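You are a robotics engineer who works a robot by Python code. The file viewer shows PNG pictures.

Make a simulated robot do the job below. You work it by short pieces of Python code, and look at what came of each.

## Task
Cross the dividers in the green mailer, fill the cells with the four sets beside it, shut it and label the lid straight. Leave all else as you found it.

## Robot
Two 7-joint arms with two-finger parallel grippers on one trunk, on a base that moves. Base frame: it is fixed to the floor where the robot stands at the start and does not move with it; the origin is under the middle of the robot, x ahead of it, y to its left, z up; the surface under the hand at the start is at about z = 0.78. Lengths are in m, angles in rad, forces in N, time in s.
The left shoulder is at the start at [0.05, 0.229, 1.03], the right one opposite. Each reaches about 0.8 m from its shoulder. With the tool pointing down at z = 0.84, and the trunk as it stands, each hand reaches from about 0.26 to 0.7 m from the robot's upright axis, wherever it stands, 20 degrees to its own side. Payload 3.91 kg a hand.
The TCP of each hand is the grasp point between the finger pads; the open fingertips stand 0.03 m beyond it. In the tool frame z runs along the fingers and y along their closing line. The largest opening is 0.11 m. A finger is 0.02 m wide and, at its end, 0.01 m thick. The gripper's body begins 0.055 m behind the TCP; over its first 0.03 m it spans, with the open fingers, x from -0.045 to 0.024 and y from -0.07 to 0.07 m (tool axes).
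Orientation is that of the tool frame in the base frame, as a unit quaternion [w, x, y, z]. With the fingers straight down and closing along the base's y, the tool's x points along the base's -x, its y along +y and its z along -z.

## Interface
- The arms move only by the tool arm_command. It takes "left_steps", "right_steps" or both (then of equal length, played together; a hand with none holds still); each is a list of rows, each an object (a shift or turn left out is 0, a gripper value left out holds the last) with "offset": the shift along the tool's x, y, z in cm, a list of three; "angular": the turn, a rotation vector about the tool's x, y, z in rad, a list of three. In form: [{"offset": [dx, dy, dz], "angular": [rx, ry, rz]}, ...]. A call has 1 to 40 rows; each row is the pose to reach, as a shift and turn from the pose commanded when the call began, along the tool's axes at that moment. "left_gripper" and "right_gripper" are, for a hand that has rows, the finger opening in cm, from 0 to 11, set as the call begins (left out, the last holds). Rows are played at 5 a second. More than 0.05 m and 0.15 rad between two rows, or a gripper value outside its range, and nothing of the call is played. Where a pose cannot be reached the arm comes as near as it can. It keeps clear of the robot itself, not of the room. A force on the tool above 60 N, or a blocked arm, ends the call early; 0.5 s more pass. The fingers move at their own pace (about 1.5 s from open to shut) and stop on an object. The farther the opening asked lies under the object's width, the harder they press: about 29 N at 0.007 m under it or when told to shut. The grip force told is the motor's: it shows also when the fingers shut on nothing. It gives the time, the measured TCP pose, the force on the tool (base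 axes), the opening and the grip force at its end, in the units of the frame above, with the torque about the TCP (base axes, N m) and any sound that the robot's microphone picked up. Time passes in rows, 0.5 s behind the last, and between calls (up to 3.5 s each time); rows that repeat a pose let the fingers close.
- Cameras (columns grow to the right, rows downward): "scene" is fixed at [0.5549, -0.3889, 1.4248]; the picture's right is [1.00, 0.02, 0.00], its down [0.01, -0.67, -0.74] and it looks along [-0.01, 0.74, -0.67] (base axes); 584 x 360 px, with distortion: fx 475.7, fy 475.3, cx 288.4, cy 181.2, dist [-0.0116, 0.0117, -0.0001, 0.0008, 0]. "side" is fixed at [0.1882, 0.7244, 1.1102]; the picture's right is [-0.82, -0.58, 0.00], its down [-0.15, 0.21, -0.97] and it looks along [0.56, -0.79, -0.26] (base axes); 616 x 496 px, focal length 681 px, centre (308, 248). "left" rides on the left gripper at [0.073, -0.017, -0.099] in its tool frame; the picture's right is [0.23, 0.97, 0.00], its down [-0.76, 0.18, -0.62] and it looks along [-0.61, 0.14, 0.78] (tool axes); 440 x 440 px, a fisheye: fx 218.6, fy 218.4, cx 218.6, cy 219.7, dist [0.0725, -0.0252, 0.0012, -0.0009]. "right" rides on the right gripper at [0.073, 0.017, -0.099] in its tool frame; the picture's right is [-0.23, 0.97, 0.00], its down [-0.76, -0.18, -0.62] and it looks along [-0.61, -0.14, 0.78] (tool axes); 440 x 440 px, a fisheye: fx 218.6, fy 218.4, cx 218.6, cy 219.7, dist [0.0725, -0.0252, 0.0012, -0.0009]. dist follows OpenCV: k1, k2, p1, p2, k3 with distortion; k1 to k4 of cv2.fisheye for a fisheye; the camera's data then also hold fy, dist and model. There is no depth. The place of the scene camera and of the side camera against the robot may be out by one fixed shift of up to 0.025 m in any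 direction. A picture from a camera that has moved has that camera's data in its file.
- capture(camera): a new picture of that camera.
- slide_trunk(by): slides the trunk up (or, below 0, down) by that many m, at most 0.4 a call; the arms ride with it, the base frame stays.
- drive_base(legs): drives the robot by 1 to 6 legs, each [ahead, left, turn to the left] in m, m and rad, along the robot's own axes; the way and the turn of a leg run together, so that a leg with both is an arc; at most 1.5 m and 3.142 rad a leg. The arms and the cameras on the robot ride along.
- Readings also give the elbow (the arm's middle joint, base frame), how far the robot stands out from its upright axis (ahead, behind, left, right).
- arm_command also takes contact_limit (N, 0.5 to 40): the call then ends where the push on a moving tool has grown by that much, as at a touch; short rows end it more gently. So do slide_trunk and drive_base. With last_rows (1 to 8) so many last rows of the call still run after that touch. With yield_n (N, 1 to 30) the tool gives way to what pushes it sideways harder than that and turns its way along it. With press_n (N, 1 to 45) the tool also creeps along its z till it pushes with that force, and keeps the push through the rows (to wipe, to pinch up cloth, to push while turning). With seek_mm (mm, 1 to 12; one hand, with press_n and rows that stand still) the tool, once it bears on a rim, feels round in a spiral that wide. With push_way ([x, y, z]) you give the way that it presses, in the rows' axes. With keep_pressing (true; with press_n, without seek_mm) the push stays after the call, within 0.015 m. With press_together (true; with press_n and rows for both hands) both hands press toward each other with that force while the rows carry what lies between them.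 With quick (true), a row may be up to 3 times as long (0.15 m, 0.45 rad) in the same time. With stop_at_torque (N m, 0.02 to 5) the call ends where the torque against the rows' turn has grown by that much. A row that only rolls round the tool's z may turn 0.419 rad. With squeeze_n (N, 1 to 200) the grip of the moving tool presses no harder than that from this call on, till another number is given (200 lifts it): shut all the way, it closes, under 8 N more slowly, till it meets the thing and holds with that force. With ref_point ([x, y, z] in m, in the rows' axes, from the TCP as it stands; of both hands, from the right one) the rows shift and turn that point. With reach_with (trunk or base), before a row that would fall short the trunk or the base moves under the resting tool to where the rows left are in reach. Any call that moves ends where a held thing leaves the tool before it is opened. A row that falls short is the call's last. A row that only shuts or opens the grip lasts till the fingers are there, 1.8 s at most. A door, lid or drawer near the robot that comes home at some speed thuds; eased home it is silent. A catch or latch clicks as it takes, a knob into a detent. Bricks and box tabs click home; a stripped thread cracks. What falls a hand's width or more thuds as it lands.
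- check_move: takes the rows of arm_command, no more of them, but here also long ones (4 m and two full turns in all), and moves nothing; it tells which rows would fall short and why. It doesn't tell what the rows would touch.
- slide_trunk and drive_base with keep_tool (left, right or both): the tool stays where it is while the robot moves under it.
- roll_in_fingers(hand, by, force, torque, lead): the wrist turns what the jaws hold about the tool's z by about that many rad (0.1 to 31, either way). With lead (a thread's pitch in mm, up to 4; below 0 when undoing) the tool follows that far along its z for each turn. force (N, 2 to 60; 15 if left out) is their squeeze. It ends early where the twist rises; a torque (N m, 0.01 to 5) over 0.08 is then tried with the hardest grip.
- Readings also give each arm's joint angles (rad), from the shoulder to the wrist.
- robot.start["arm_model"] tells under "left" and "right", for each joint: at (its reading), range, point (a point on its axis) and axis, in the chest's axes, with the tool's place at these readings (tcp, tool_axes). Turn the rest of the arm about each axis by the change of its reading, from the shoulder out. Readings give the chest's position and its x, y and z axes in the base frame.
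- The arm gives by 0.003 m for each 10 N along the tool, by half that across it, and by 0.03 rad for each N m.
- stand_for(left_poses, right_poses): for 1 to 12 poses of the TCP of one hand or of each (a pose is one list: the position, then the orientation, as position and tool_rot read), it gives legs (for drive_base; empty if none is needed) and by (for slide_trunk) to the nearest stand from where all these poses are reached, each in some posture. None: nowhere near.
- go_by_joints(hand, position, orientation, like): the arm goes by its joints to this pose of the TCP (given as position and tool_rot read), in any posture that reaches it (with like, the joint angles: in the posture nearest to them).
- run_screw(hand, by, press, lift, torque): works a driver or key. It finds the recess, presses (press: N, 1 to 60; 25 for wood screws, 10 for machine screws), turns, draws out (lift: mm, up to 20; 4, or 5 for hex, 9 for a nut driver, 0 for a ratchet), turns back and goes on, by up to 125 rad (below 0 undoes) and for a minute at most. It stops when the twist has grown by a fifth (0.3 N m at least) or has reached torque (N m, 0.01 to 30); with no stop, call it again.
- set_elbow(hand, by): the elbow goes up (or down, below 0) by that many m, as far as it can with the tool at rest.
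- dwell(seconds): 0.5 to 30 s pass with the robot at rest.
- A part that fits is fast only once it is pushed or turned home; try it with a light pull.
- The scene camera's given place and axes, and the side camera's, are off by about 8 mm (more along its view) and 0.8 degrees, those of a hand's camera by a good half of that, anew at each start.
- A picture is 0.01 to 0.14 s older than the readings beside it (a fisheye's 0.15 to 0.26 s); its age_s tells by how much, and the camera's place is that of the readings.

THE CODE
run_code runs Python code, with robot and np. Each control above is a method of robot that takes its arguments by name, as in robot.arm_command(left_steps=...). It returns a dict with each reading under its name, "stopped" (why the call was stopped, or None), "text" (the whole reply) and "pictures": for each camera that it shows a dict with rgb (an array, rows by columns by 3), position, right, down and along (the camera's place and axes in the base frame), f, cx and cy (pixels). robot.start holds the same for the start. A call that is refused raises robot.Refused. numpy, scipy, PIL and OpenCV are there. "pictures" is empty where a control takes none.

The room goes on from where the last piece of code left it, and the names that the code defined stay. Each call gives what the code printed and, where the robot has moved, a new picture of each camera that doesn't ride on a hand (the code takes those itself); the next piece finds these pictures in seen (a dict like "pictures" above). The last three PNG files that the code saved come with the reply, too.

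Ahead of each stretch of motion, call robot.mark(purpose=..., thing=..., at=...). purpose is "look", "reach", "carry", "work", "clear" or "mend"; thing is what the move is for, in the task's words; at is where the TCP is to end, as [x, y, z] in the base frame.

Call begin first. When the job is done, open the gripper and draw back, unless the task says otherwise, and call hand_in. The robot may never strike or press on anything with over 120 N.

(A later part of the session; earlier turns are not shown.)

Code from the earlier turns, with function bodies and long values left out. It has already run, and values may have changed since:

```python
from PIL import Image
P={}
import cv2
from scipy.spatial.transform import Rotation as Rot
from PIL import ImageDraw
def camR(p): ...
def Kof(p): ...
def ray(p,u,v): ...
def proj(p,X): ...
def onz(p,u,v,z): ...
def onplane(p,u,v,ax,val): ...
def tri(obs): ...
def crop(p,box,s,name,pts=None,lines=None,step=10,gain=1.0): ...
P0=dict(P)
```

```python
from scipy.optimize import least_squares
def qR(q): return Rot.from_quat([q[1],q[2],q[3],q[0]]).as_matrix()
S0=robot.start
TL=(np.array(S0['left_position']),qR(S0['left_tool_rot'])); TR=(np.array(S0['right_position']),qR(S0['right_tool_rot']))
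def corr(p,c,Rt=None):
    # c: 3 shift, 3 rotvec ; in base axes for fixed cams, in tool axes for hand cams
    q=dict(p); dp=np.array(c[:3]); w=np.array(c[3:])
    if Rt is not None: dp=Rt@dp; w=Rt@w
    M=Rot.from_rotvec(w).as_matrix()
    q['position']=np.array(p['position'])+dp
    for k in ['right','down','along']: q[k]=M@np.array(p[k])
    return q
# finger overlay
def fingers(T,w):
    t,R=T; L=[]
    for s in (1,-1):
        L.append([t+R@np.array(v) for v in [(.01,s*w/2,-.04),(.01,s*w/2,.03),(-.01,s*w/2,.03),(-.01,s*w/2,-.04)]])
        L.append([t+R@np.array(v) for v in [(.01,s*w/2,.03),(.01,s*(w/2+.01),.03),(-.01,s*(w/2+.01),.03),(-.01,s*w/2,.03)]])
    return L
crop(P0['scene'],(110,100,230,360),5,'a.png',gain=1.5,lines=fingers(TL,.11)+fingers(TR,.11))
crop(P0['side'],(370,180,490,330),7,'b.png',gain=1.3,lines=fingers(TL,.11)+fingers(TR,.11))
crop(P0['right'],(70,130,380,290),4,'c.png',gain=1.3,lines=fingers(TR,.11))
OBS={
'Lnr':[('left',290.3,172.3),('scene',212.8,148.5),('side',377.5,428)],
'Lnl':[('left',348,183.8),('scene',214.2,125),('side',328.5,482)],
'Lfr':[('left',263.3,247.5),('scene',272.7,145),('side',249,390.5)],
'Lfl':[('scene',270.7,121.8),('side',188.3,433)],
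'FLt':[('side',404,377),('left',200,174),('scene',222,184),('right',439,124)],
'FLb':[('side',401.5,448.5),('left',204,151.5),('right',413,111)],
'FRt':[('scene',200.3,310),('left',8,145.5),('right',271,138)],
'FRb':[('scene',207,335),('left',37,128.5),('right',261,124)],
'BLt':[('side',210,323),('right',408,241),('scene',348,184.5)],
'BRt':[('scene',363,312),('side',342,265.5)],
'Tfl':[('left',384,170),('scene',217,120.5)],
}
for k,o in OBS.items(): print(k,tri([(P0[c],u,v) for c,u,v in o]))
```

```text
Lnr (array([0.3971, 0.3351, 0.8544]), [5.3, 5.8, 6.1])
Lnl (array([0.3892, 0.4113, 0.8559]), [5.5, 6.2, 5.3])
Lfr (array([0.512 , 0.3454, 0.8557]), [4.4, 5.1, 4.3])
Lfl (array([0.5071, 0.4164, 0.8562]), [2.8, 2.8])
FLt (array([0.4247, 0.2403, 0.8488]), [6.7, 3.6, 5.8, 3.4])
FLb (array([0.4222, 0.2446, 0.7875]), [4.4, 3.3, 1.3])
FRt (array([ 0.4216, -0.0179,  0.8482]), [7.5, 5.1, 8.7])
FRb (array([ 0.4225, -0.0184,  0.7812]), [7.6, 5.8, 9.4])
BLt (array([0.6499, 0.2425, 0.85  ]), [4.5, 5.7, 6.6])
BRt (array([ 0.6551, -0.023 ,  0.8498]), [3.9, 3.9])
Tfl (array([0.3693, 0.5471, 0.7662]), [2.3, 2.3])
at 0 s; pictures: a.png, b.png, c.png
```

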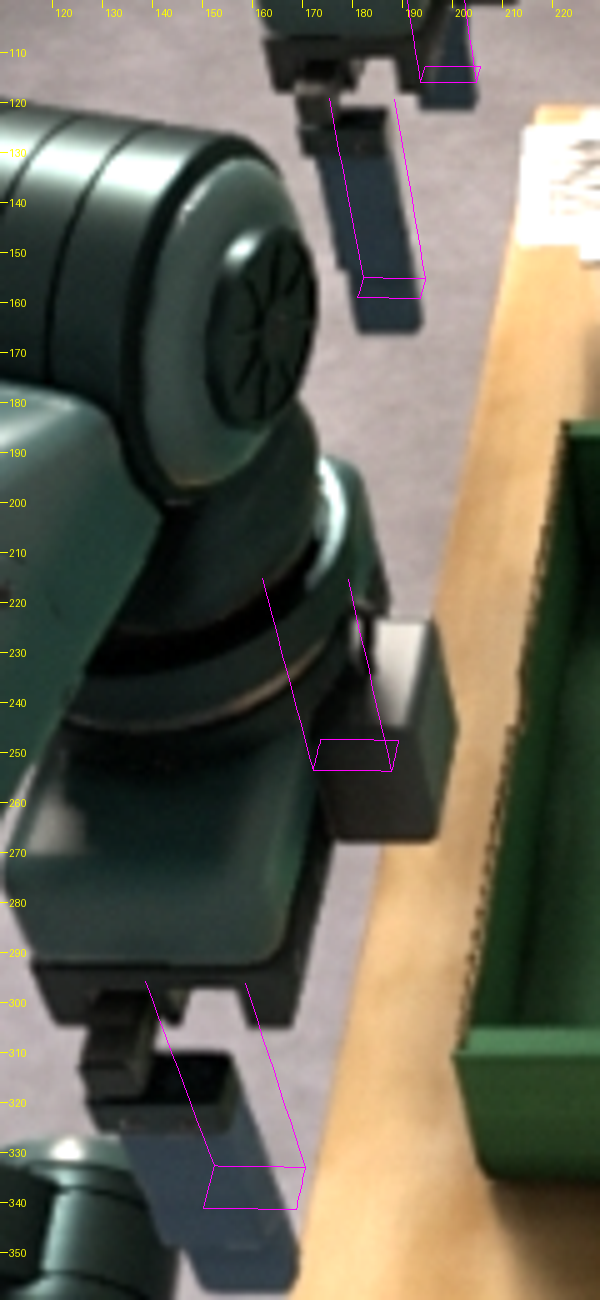

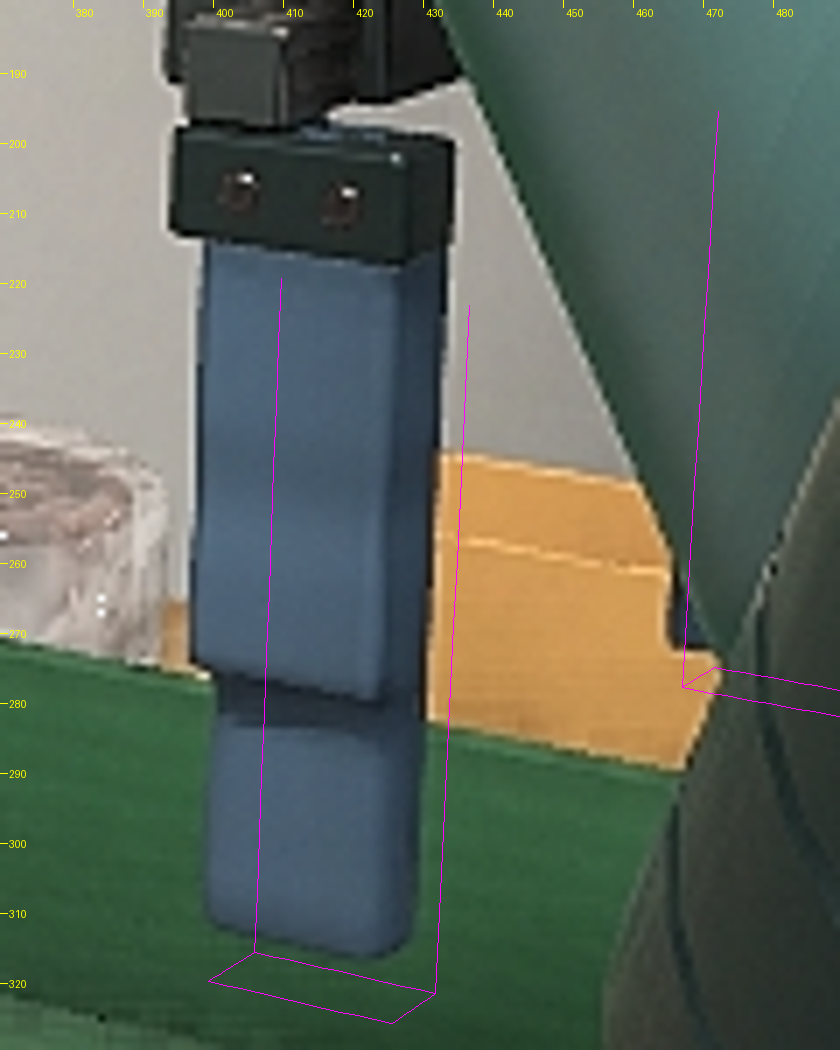

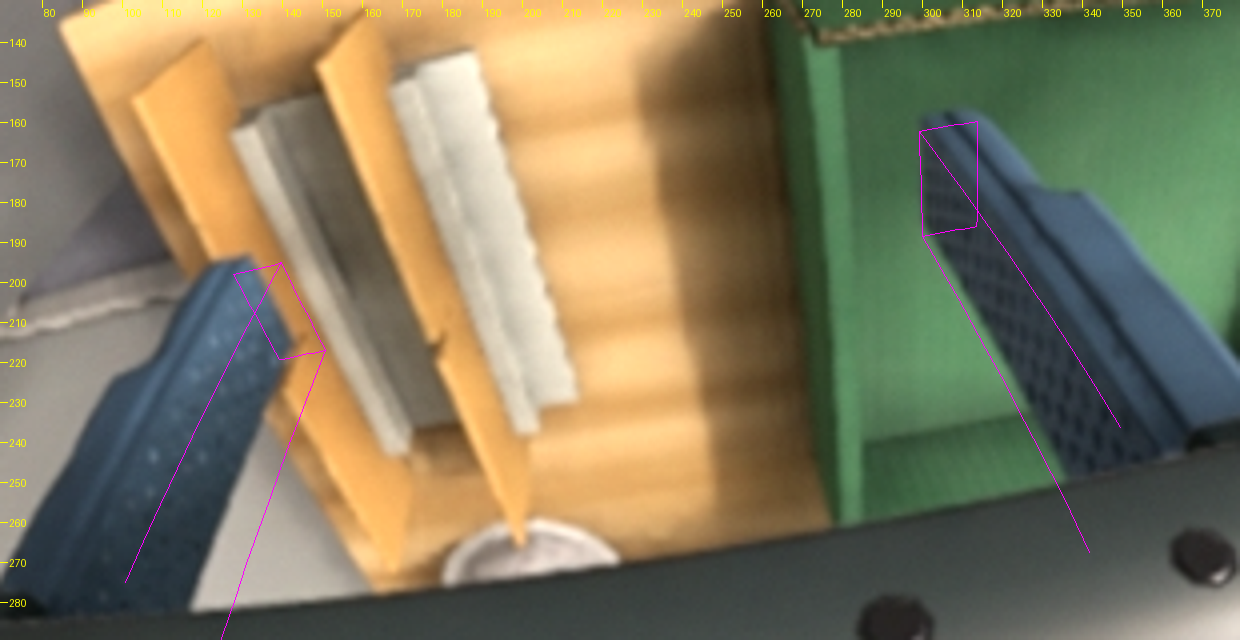

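```python
FO=[ # cam, hand, sx, sy, outer, u, v
('right','R',1,1,0,299.6,158),('right','R',-1,1,0,300,185.5),('right','R',1,-1,0,132,193),('right','R',-1,-1,0,143,215.5),
('left','L',1,1,0,298,192),('left','L',-1,1,0,288.3,213),('left','L',1,-1,0,129.3,156.8),('left','L',-1,-1,0,129.3,184),
('scene','L',1,-1,1,181,166.3),('scene','L',-1,-1,1,194,166.3),('scene','L',1,1,0,193.5,121.3),('scene','L',-1,1,0,205,121.3),
('scene','R',1,-1,1,149.8,358),('scene','R',-1,-1,1,168.8,358),
('side','L',-1,1,1,398.5,312.5),('side','L',1,1,1,423.5,317.5),
]
OBS['BLb']=[('side',212,383)]; OBS['BRb']=[('scene',359,337)]
cams=['scene','side','left','right']
def boxpts(b):
    cx,cy,yaw,D,W,zt,H=b; c,s=np.cos(yaw),np.sin(yaw); o={}
    for n,a,bb in [('FL',-1,1),('FR',-1,-1),('BL',1,1),('BR',1,-1)]:
        x=cx+c*a*D/2-s*bb*W/2; y=cy+s*a*D/2+c*bb*W/2
        o[n+'t']=np.array([x,y,zt+H]); o[n+'b']=np.array([x,y,zt])
    return o
def labpts(l):
    cx,cy,z,yaw,a,b=l; c,s=np.cos(yaw),np.sin(yaw); o={}
    for n,i,j in [('Lnr',-1,-1),('Lnl',-1,1),('Lfr',1,-1),('Lfl',1,1)]:
        o[n]=np.array([cx+c*i*a/2-s*j*b/2,cy+s*i*a/2+c*j*b/2,z])
    return o
def unpack(x):
    C={c:x[6*i:6*i+6] for i,c in enumerate(cams)}
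    Q={c:corr(P0[c],C[c],{'left':TL[1],'right':TR[1]}.get(c)) for c in cams}
    pts={**boxpts(x[24:31]),**labpts(x[31:37])}; pts['Tfl']=np.array([x[37],x[38],x[29]])
    return C,Q,pts
def res(x):
    C,Q,pts=unpack(x); r=[]
    for k,o in OBS.items():
        for c,u,v in o: r+=list((proj(Q[c],pts[k])[0]-[u,v])/0.8)
    tz,hw,hy=x[39:42]
    for c,h,sx,sy,out,u,v in FO:
        t,R=TL if h=='L' else TR
        r+=list((proj(Q[c],t+R@np.array([sx*hw,sy*(hy+out*0.009),tz]))[0]-[u,v])/1.0)
    for c in cams:
        s=(0.012,0.012) if c in('scene','side') else (0.003,0.006)
        r+=list(C[c][:3]/s[0])+list(C[c][3:]/s[1])
    r+=[(tz-.03)/.004,(hw-.01)/.001,(hy-.055)/.001]
    return np.array(r)
x0=np.r_[np.zeros(24),[.538,.11,0,.23,.26,.78,.068],[.45,.377,.855,.06,.115,.075],[.37,.54],[.03,.01,.055]]
sol=least_squares(res,x0,x_scale=0.01); x=sol.x
np.set_printoptions(precision=4,suppress=True,linewidth=150)
CC,Q0,pts=unpack(x); print(sol.cost,len(sol.fun)); print(CC); print('box',x[24:31]); print('label',x[31:37]); print(x[37:])
sd=np.sqrt(np.diag(np.linalg.inv(sol.jac.T@sol.jac))); print(sd[24:])
print(sol.fun.round(1))
```

```text
29.1739266505836 125
{'scene': array([-0.0031,  0.0196, -0.    , -0.0001,  0.0062, -0.0044]), 'side': array([-0.0019,  0.0083,  0.0019,  0.0013,  0.0037, -0.0063]), 'left': array([-0.0039,  0.0037,  0.003 , -0.009 , -0.0026, -0.0011]), 'right': array([-0.0044,  0.0007, -0.0011, -0.0057,  0.0023, -0.0064])}
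box [ 0.5345  0.1201 -0.0021  0.2237  0.2563  0.7864  0.0669]
label [0.4489 0.3846 0.8595 0.0834 0.1134 0.0756]
[0.371  0.5357 0.0267 0.0098 0.0562]
[0.0009 0.0006 0.0027 0.0012 0.0008 0.0022 0.0007 0.0007 0.0011 0.0021 0.006  0.0009 0.0009 0.0015 0.0029 0.002  0.0002 0.0004]
[ 0.8  0.7  0.4 -0.5  1.4 -0.3 -0.5  0.6  0.8 -0.1  0.2 -0.8 -0.3 -0.7 -0.4  0.2 -0.1  0.6  0.   0.7 -0.8  0.8 -0.   1.9 -0.1 -0.3  0.1 -0.3  3.4
 -0.1 -0.6 -0.4 -1.  -0.3 -1.3 -0.7  0.  -0.   0.1  0.8 -0.1  0.9 -0.9  0.2  1.2  0.1 -0.9 -0.1  0.1  0.  -0.8 -0.2  0.6 -0.1  0.2 -0.5  0.2 -0.
  0.2  0.2 -0.1  0.4  0.4 -1.1 -0.5 -0.2 -0.5  0.5 -0.1 -0.3  0.4  0.1  0.7 -0.4  0.9 -0.6 -0.7  0.7  0.2 -0.1 -0.2 -0.4 -0.1  0.  -0.6  0.1  0.
 -0.1 -0.3 -0.1  0.4  0.1  0.1  0.2 -0.5 -0.7 -0.3 -0.  -0.3  1.6 -0.  -0.   0.5 -0.4 -0.2  0.7  0.2  0.1  0.3 -0.5 -1.3  1.2  1.  -1.5 -0.4 -0.2
 -1.5  0.2 -0.4 -1.   0.4 -1.1 -0.8 -0.2  1.2]
at 0 s; pictures: none, as the robot has not moved
```

```python
ZT=0.785
R_=Q0['right'];L_=Q0['left'];SC=Q0['scene'];SD=Q0['side']
print('div1 near bottom',onz(R_,160.5,131.5,ZT+.003),'div2',onz(R_,120,138.5,ZT+.003))
for z in (0.83,0.84,0.845,0.85,0.86):
    print(z,'d1',onz(R_,148.5,145,z),onz(R_,178,217,z),onz(R_,199.5,266.5,z),'d2',onz(R_,102.5,154,z),onz(R_,167.5,272.5,z))
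print('rack',[onz(R_,u,v,ZT+.003) for u,v in [(188,142),(213.5,229.5)]])
print('table corner',onz(R_,84.5,135,ZT))
for y in(-0.13,-0.15,-0.17,-0.2,-0.22):
    print(y,[onplane(SD,u,v,1,y) for u,v in[(433,244.5),(460,248),(433,256.5),(465,261)]])
print('lid')
for n,u,v in [('hingeL',218,318.5),('hingeR',340,266),('lidtopL',210.5,106),('lidtopR',341,97),('flaptopL',222,43),('flaptopR',333,46.5),('wingL1',169,140),('wingL2',174,245),('wingR1',364,117)]:
    print(n,[onplane(SD,u,v,0,xx) for xx in (0.645,0.655,0.665)])
crop(P0['scene'],(330,30,410,330),4,'a.png',gain=1.5)
crop(P0['scene'],(420,0,510,160),7,'b.png',gain=1.0)
crop(P0['side'],(330,225,480,320),8,'c.png',gain=1.0)
```

```text
div1 near bottom [ 0.4011 -0.141   0.788 ] div2 [ 0.393  -0.2017  0.788 ]
0.83 d1 [ 0.4044 -0.1476  0.83  ] [ 0.517  -0.1474  0.83  ] [ 0.6314 -0.1477  0.83  ] d2 [ 0.397  -0.2122  0.83  ] [ 0.6364 -0.2118  0.83  ]
0.84 d1 [ 0.402  -0.1437  0.84  ] [ 0.5101 -0.1434  0.84  ] [ 0.6199 -0.1437  0.84  ] d2 [ 0.3948 -0.2056  0.84  ] [ 0.6247 -0.2053  0.84  ]
0.845 d1 [ 0.4007 -0.1417  0.845 ] [ 0.5066 -0.1414  0.845 ] [ 0.6141 -0.1417  0.845 ] d2 [ 0.3937 -0.2023  0.845 ] [ 0.6189 -0.202   0.845 ]
0.85 d1 [ 0.3995 -0.1397  0.85  ] [ 0.5031 -0.1394  0.85  ] [ 0.6084 -0.1397  0.85  ] d2 [ 0.3926 -0.1991  0.85  ] [ 0.613  -0.1988  0.85  ]
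0.86 d1 [ 0.397  -0.1357  0.86  ] [ 0.4962 -0.1355  0.86  ] [ 0.5969 -0.1357  0.86  ] d2 [ 0.3904 -0.1925  0.86  ] [ 0.6013 -0.1922  0.86  ]
rack [array([ 0.4256, -0.1087,  0.788 ]), array([ 0.587 , -0.1117,  0.788 ])]
table corner [ 0.3692 -0.2567  0.785 ]
-0.13 [array([ 0.5717, -0.13  ,  0.8673]), array([ 0.5315, -0.13  ,  0.8685]), array([ 0.5708, -0.13  ,  0.8499]), array([ 0.5231, -0.13  ,  0.8512])]
-0.15 [array([ 0.5806, -0.15  ,  0.8616]), array([ 0.5395, -0.15  ,  0.8628]), array([ 0.5797, -0.15  ,  0.8438]), array([ 0.5309, -0.15  ,  0.8452])]
-0.17 [array([ 0.5896, -0.17  ,  0.8559]), array([ 0.5475, -0.17  ,  0.8572]), array([ 0.5886, -0.17  ,  0.8377]), array([ 0.5387, -0.17  ,  0.8391])]
-0.2 [array([ 0.603 , -0.2   ,  0.8474]), array([ 0.5595, -0.2   ,  0.8487]), array([ 0.6019, -0.2   ,  0.8286]), array([ 0.5504, -0.2   ,  0.8301])]
-0.22 [array([ 0.6119, -0.22  ,  0.8418]), array([ 0.5675, -0.22  ,  0.843 ]), array([ 0.6109, -0.22  ,  0.8225]), array([ 0.5582, -0.22  ,  0.824 ])]
lid
hingeL [array([0.645 , 0.2376, 0.8553]), array([0.655 , 0.2268, 0.8497]), array([0.665 , 0.216 , 0.8441])]
hingeR [array([ 0.645 , -0.0012,  0.8544]), array([ 0.655 , -0.0172,  0.8488]), array([ 0.665 , -0.0332,  0.8432])]
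lidtopL [array([0.645 , 0.2379, 1.0731]), array([0.655 , 0.2271, 1.0723]), array([0.665 , 0.2163, 1.0714])]
lidtopR [array([0.645 , 0.0024, 1.0731]), array([ 0.655 , -0.0135,  1.0723]), array([ 0.665 , -0.0294,  1.0714])]
flaptopL [array([0.645 , 0.2187, 1.1316]), array([0.655 , 0.2075, 1.1321]), array([0.665 , 0.1963, 1.1325])]
flaptopR [array([0.645 , 0.0219, 1.1325]), array([0.655 , 0.0064, 1.133 ]), array([ 0.665 , -0.0091,  1.1334])]
wingL1 [array([0.645 , 0.2942, 1.0455]), array([0.655 , 0.2847, 1.044 ]), array([0.665 , 0.2751, 1.0426])]
wingL2 [array([0.645 , 0.2946, 0.9471]), array([0.655 , 0.2851, 0.9435]), array([0.665 , 0.2755, 0.9399])]
wingR1 [array([ 0.645 , -0.055 ,  1.0454]), array([ 0.655 , -0.0722,  1.0439]), array([ 0.665 , -0.0894,  1.0425])]
at 0 s; pictures: a.png, b.png, c.png
```

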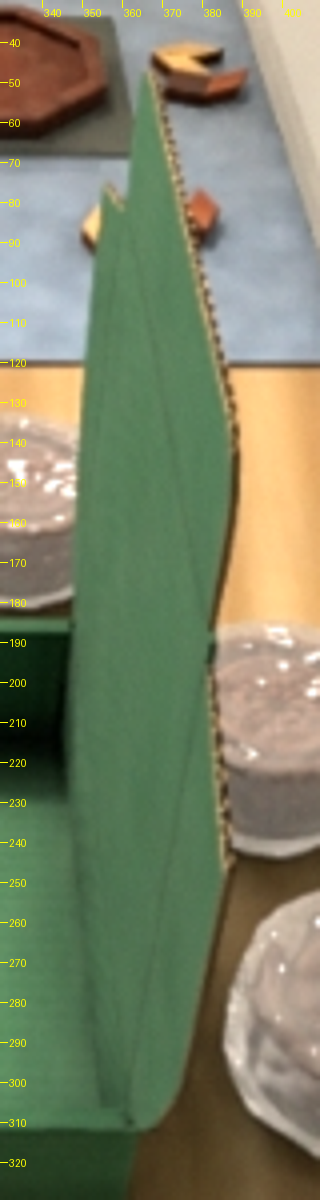

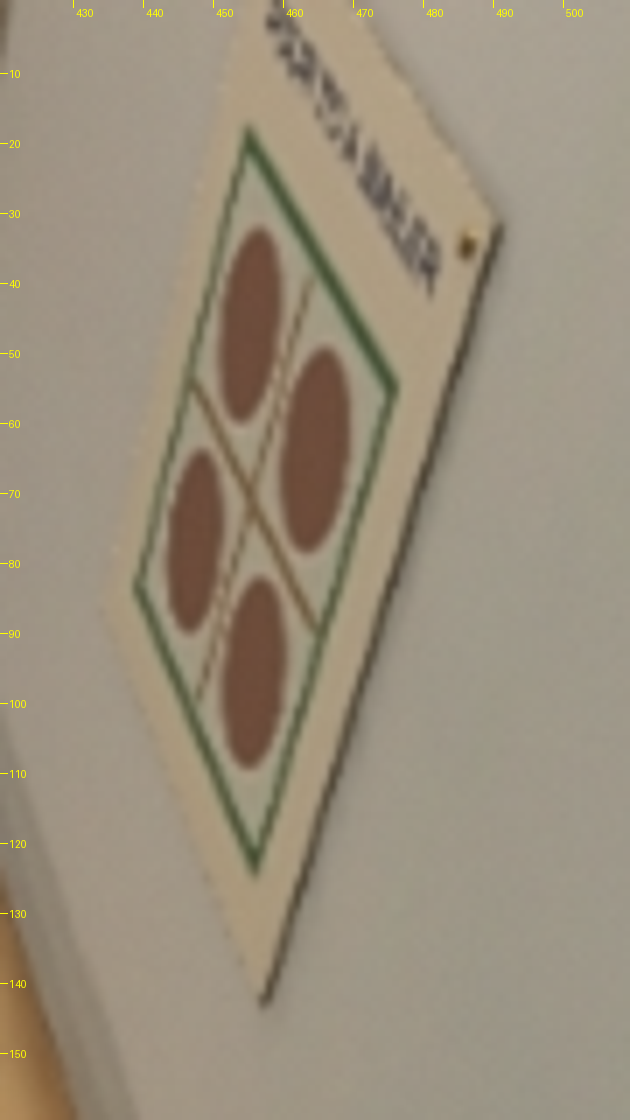

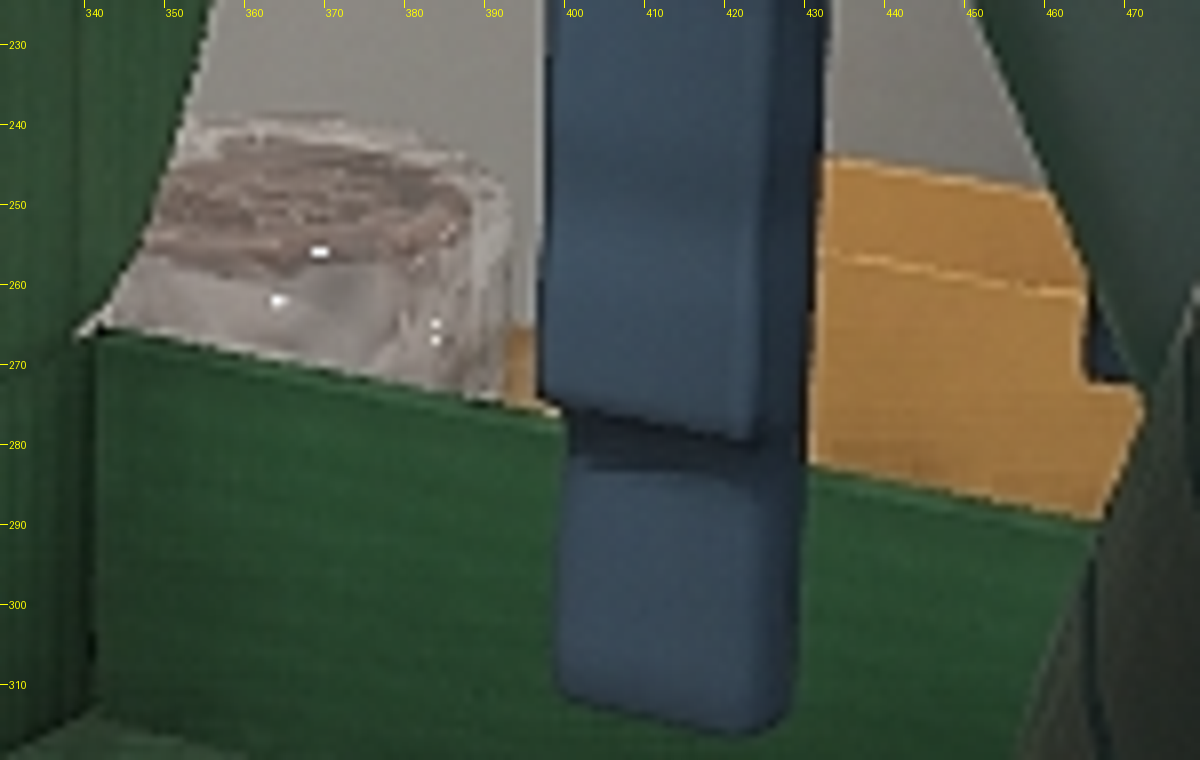

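```python
def circ(c,r,z,n=36): 
    a=np.linspace(0,2*np.pi,n+1); return np.stack([c[0]+r*np.cos(a),c[1]+r*np.sin(a),np.full(n+1,z)],1)
def ext(p,c,r,z0,z1):
    q=proj(p,np.r_[circ(c,r,z0,90),circ(c,r,z1,90)]); return np.array([q[:,0].min(),q[:,0].max(),q[:,1].min(),q[:,1].max()])
ob={'A':[(SC,[308.7,None,132.5,182]),(SD,[64.5,186,366.5,469])],
    'B':[(SC,[None,428,184.5,244]),(SD,[126.5,None,300,371])],
    'C':[(SC,[385.5,457.5,250,321])],
    'D':[(SD,[None,393.5,239.5,None]),(R_,[180,None,259,None])]}
def rs(x):
    r=[]
    for i,k in enumerate('ABCD'):
        for p,e in ob[k]:
            m=ext(p,x[2*i:2*i+2],x[8],0.788,x[9])
            r+=[m[j]-e[j] for j in range(4) if e[j] is not None]
    return r
s=least_squares(rs,[.63,.4,.745,.21,.76,.07,.68,-.14,.05,.835],x_scale=.01); print(s.x,s.fun.round(1))
SETS={k:s.x[2*i:2*i+2] for i,k in enumerate('ABCD')}
print('table back edge',onz(SC,418,121,ZT),onz(SC,494,358,ZT),onz(SD,0,381,ZT),onz(SD,126,333,ZT))
L=[circ(c,s.x[8],z) for c in SETS.values() for z in(.788,s.x[9])]+[circ(c,.043,z) for c in SETS.values() for z in(.833,)]
crop(SC,(290,120,470,340),6,'a.png',lines=L,gain=1.2)
crop(SD,(40,280,230,480),6,'b.png',lines=L)
crop(SD,(40,280,230,480),6,'c.png')
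```

```text
[ 0.6305  0.3755  0.7334  0.2186  0.7461  0.067   0.7067 -0.1597  0.0503  0.8343] [-0.1  0.3  0.1  0.3 -0.5 -0.5  0.5  0.4  0.  -0.5  0.3  0.2 -0.  -0.1  0.1 -0.6  0.5 -0.6  0.7 -0.6 -0.5]
table back edge [0.8358 0.5385 0.785 ] [ 0.8345 -0.0388  0.785 ] [0.8355 0.3742 0.785 ] [0.8309 0.2065 0.785 ]
at 0 s; pictures: a.png, b.png, c.png
```

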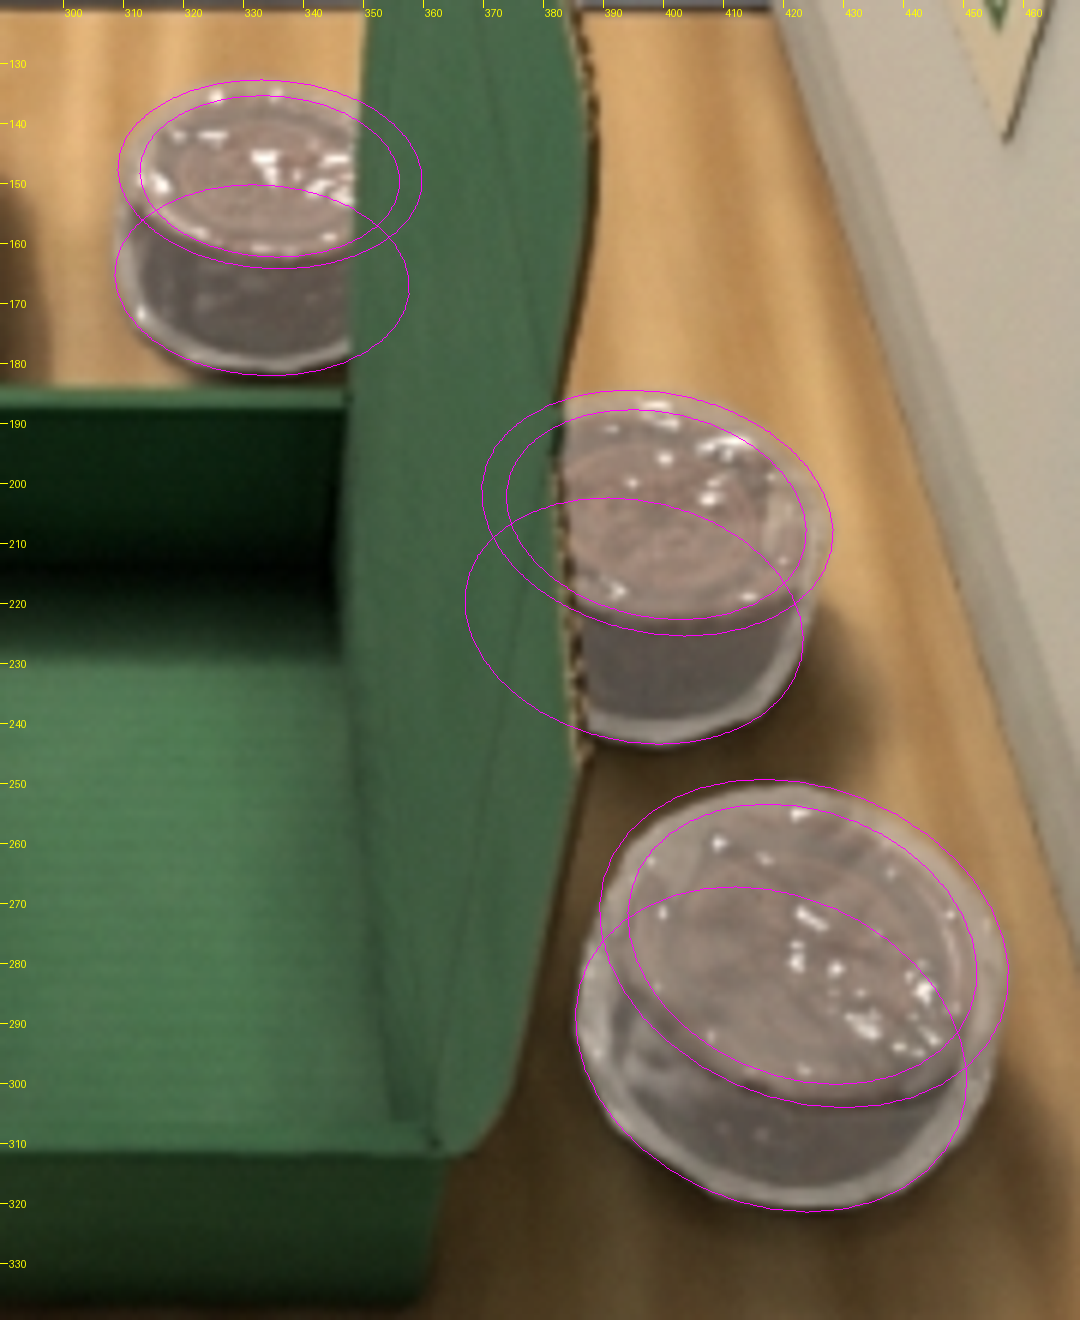

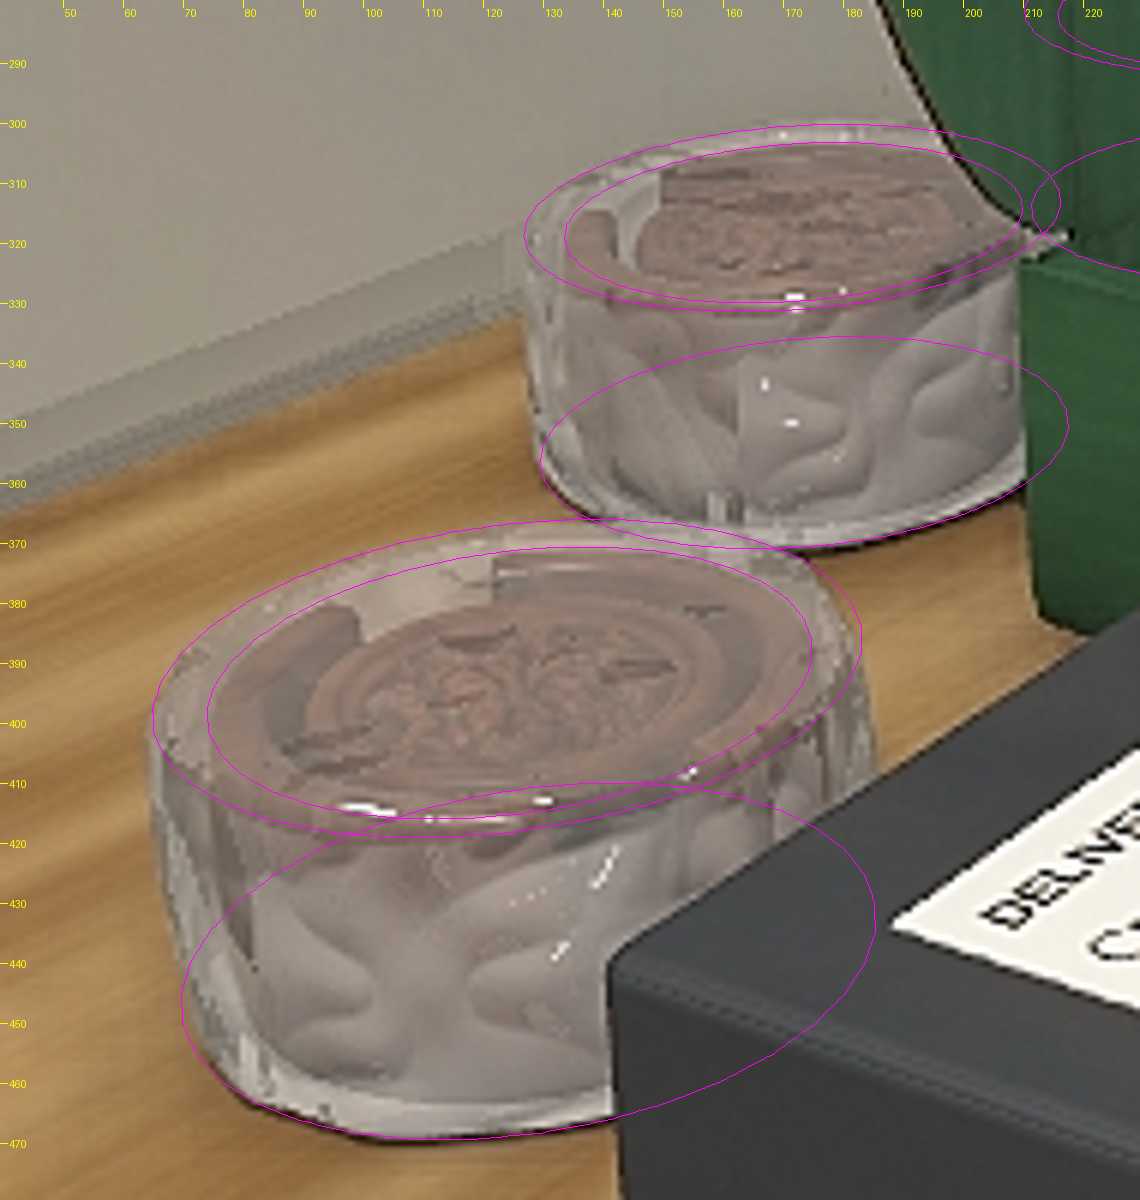

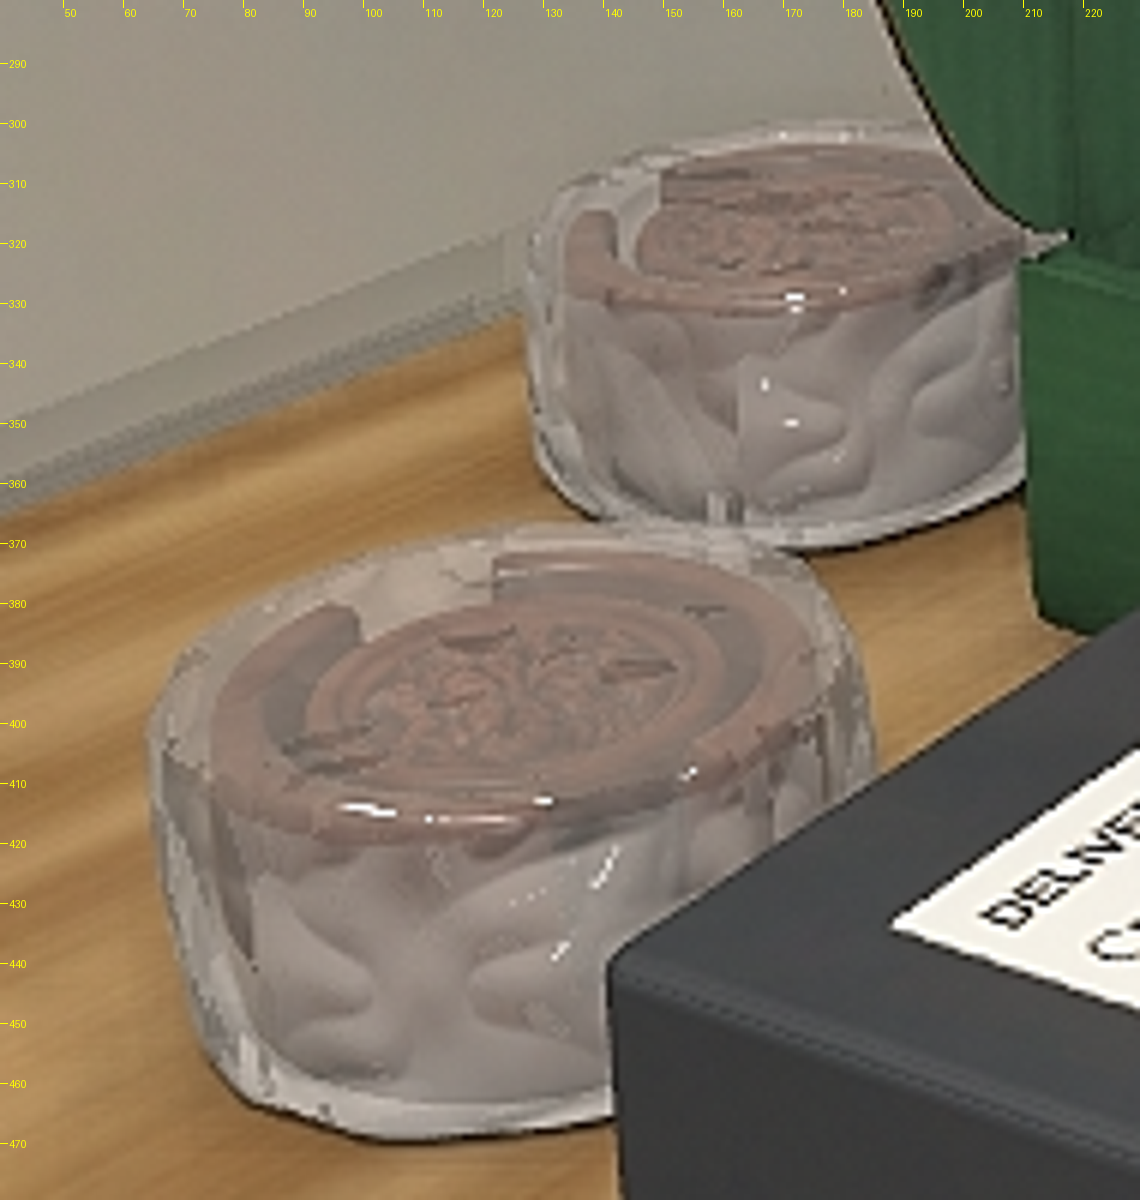

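```python
def ortho(p,z,xr,yr,name,ppm=1000,gain=1.0,lines=None,step=0.05):
    xs=np.arange(xr[1],xr[0],-1/ppm); ys=np.arange(yr[1],yr[0],-1/ppm)
    X,Y=np.meshgrid(xs,ys,indexing='ij'); uv=proj(p,np.stack([X.ravel(),Y.ravel(),np.full(X.size,z)],1)).astype(np.float32)
    im=cv2.remap(p['rgb'],uv[:,0].reshape(X.shape),uv[:,1].reshape(X.shape),cv2.INTER_CUBIC)
    im=Image.fromarray(np.clip(im*float(gain),0,255).astype(np.uint8)); d=ImageDraw.Draw(im)
    T=lambda x,y:((yr[1]-y)*ppm,(xr[1]-x)*ppm)
    for x in np.arange(np.ceil(xr[0]/step)*step,xr[1],step):
        _,v=T(x,0); d.line([0,v,10,v],fill=(255,255,0)); d.text((12,v-5),f'{x:.3f}',fill=(255,255,0))
    for y in np.arange(np.ceil(yr[0]/step)*step,yr[1],step):
        u,_=T(0,y); d.line([u,0,u,10],fill=(255,255,0)); d.text((u-12,12),f'{y:.3f}',fill=(255,255,0))
    if lines is not None:
        for L in lines: d.line([T(a[0],a[1]) for a in L],fill=(255,0,255))
    if name: im.save(name)
    return im
ortho(R_,0.0,(-0.1,1.0),(-1.1,0.8),'a.png',ppm=700,step=.1,gain=1.3)
ortho(L_,0.0,(-0.1,1.0),(-0.7,1.2),'b.png',ppm=700,step=.1,gain=1.3)
crop(R_,(120,0,330,60),6,'c.png',gain=1.5)
```

```text
at 0 s; pictures: a.png, b.png, c.png
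```

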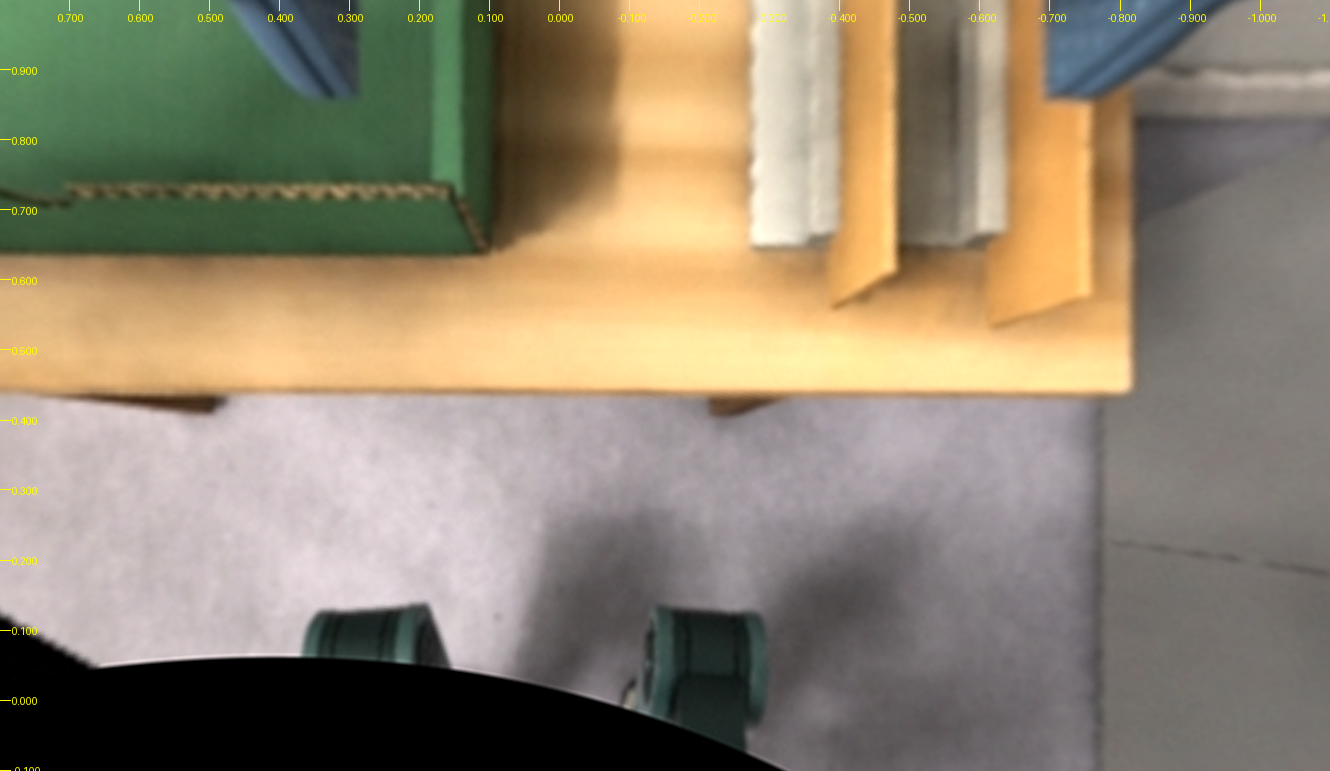

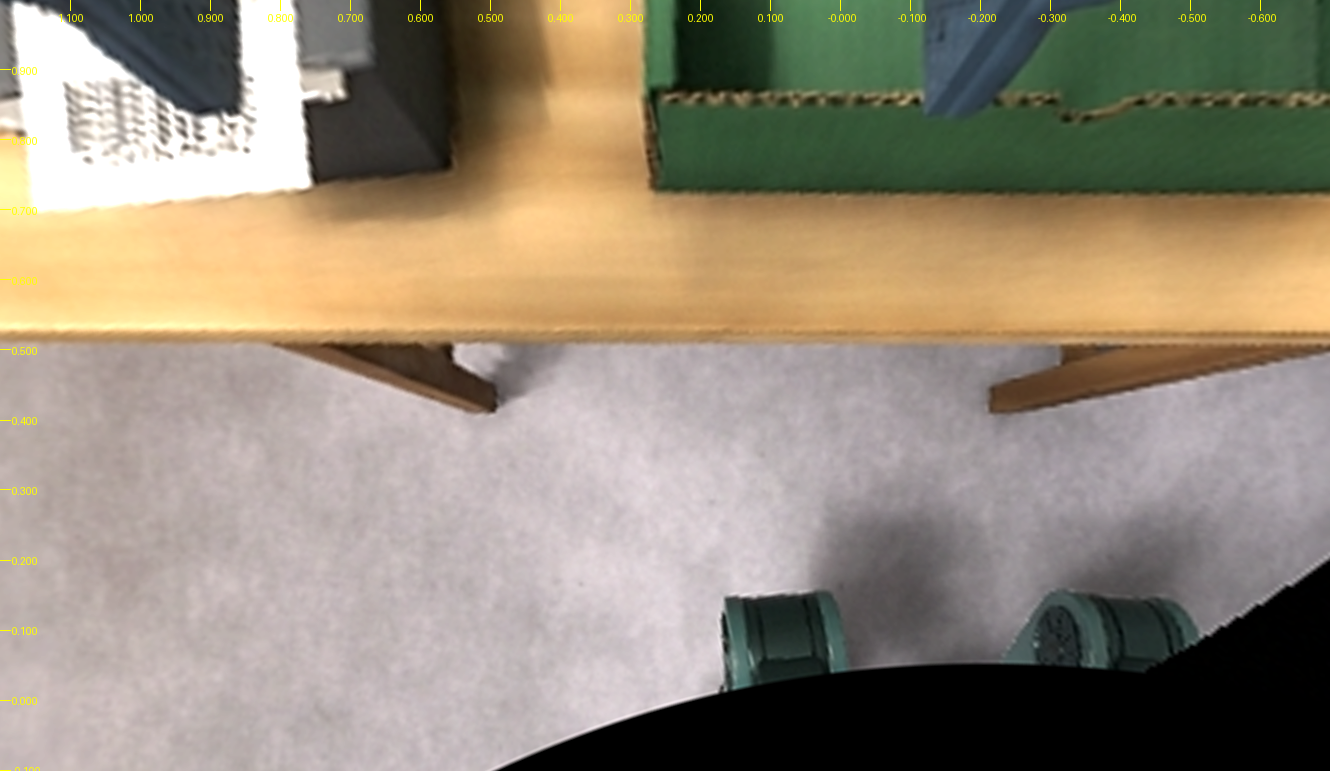

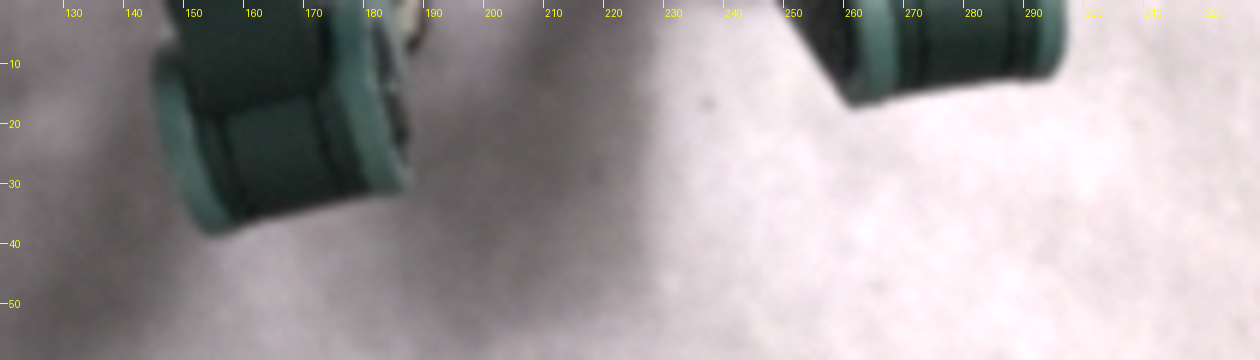

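```python
print('knee L',tri([(L_,209,28),(R_,262,17)]),tri([(L_,174,24),(R_,295,12)]),tri([(L_,174,24),(R_,262,17)]),tri([(L_,209,28),(R_,295,12)]))
AM=S0['arm_model']
def rodr(a,t):
    K=np.array([[0,-a[2],a[1]],[a[2],0,-a[0]],[-a[1],a[0],0]]); return np.eye(3)+np.sin(t)*K+(1-np.cos(t))*K@K
MD={h:dict(at=np.array(AM[h]['at']),pt=np.array(AM[h]['point']),ax=np.array([np.array(a)/np.linalg.norm(a) for a in AM[h]['axis']]),rg=np.array(AM[h]['range']),tcp=np.array(AM[h]['tcp']),R=np.array(AM[h]['tool_axes']).T) for h in('left','right')}
def fk(h,q,chest=(0,0,1.03,0)):
    m=MD[h]; R=rodr([0,0,1],chest[3]); t=np.array(chest[:3],float); J=[];A=[]
    for i in range(7):
        p=R@m['pt'][i]+t; a=R@m['ax'][i]; J.append(p);A.append(a)
        M=rodr(a,q[i]-m['at'][i]); R=M@R; t=M@(t-p)+p
    return R@m['tcp']+t,R@m['R'],np.array(J),np.array(A)
def tool(yaw,tilt=0,roll=0):
    # yaw (deg): 0 = camera toward the robot, closing along y; tilt: fingers point along heading yaw (away from camera side); 
    R0=np.diag([-1.,1,-1])
    return rodr([0,0,1],np.radians(yaw))@rodr([0,1,0],-np.radians(tilt))@rodr([1,0,0],np.radians(roll))@R0
def ik(h,p,R,q0,chest,elbow=None,w=0.02,it=150):
    m=MD[h]; q=np.array(q0,float)
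    for k in range(it):
        t,Rc,J,A=fk(h,q,chest)
        e=np.r_[p-t,0.3*Rot.from_matrix(R@Rc.T).as_rotvec()]
        Jm=np.r_[np.cross(A,t-J).T,0.3*A.T]
        if elbow is not None and k<it*0.6:
            Je=np.cross(A,J[3]-J).T; Je[:,3:]=0; e=np.r_[e,w*(elbow-J[3])]; Jm=np.r_[Jm,w*Je]
        elif np.linalg.norm(e)<1e-4: break
        dq=np.linalg.solve(Jm.T@Jm+2e-4*np.eye(7),Jm.T@e); dq*=min(1,0.3/max(np.abs(dq).max(),1e-9))
        q=np.clip(q+dq,m['rg'][:,0],m['rg'][:,1])
    t,Rc,J,A=fk(h,q,chest)
    return q,np.linalg.norm(np.r_[p-t,0.3*Rot.from_matrix(R@Rc.T).as_rotvec()]),J
qL0=np.array(S0['left_joint angles']);qR0=np.array(S0['right_joint angles'])
t,R,J,A=fk('left',qL0);print(t,J)
t2,R2,J2,A2=fk('right',qR0)
crop(SC,(0,0,300,360),4,'a.png',gain=1.6,lines=[np.r_[J,[t]],np.r_[J2,[t2]]]+[circ(j[5],.04,j[5][2]-dz) for j in (J,J2) for dz in (0,.07)],step=20)
```

```text
knee L (array([0.1574, 0.1746, 0.0895]), [4.7, 4.7]) (array([0.24  , 0.1386, 0.5714]), [0.7, 0.7]) (array([0.2145, 0.1036, 0.4052]), [1.4, 1.4]) (array([0.2097, 0.1971, 0.4118]), [2.7, 2.7])
[0.384  0.2571 0.9691] [[0.05   0.1646 1.03  ]
 [0.05   0.229  1.03  ]
 [0.1    0.3074 1.0266]
 [0.2317 0.4809 1.0278]
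 [0.2914 0.4169 1.0721]
 [0.3837 0.2571 1.1591]
 [0.3837 0.2571 1.1041]]
at 0 s; pictures: a.png
```

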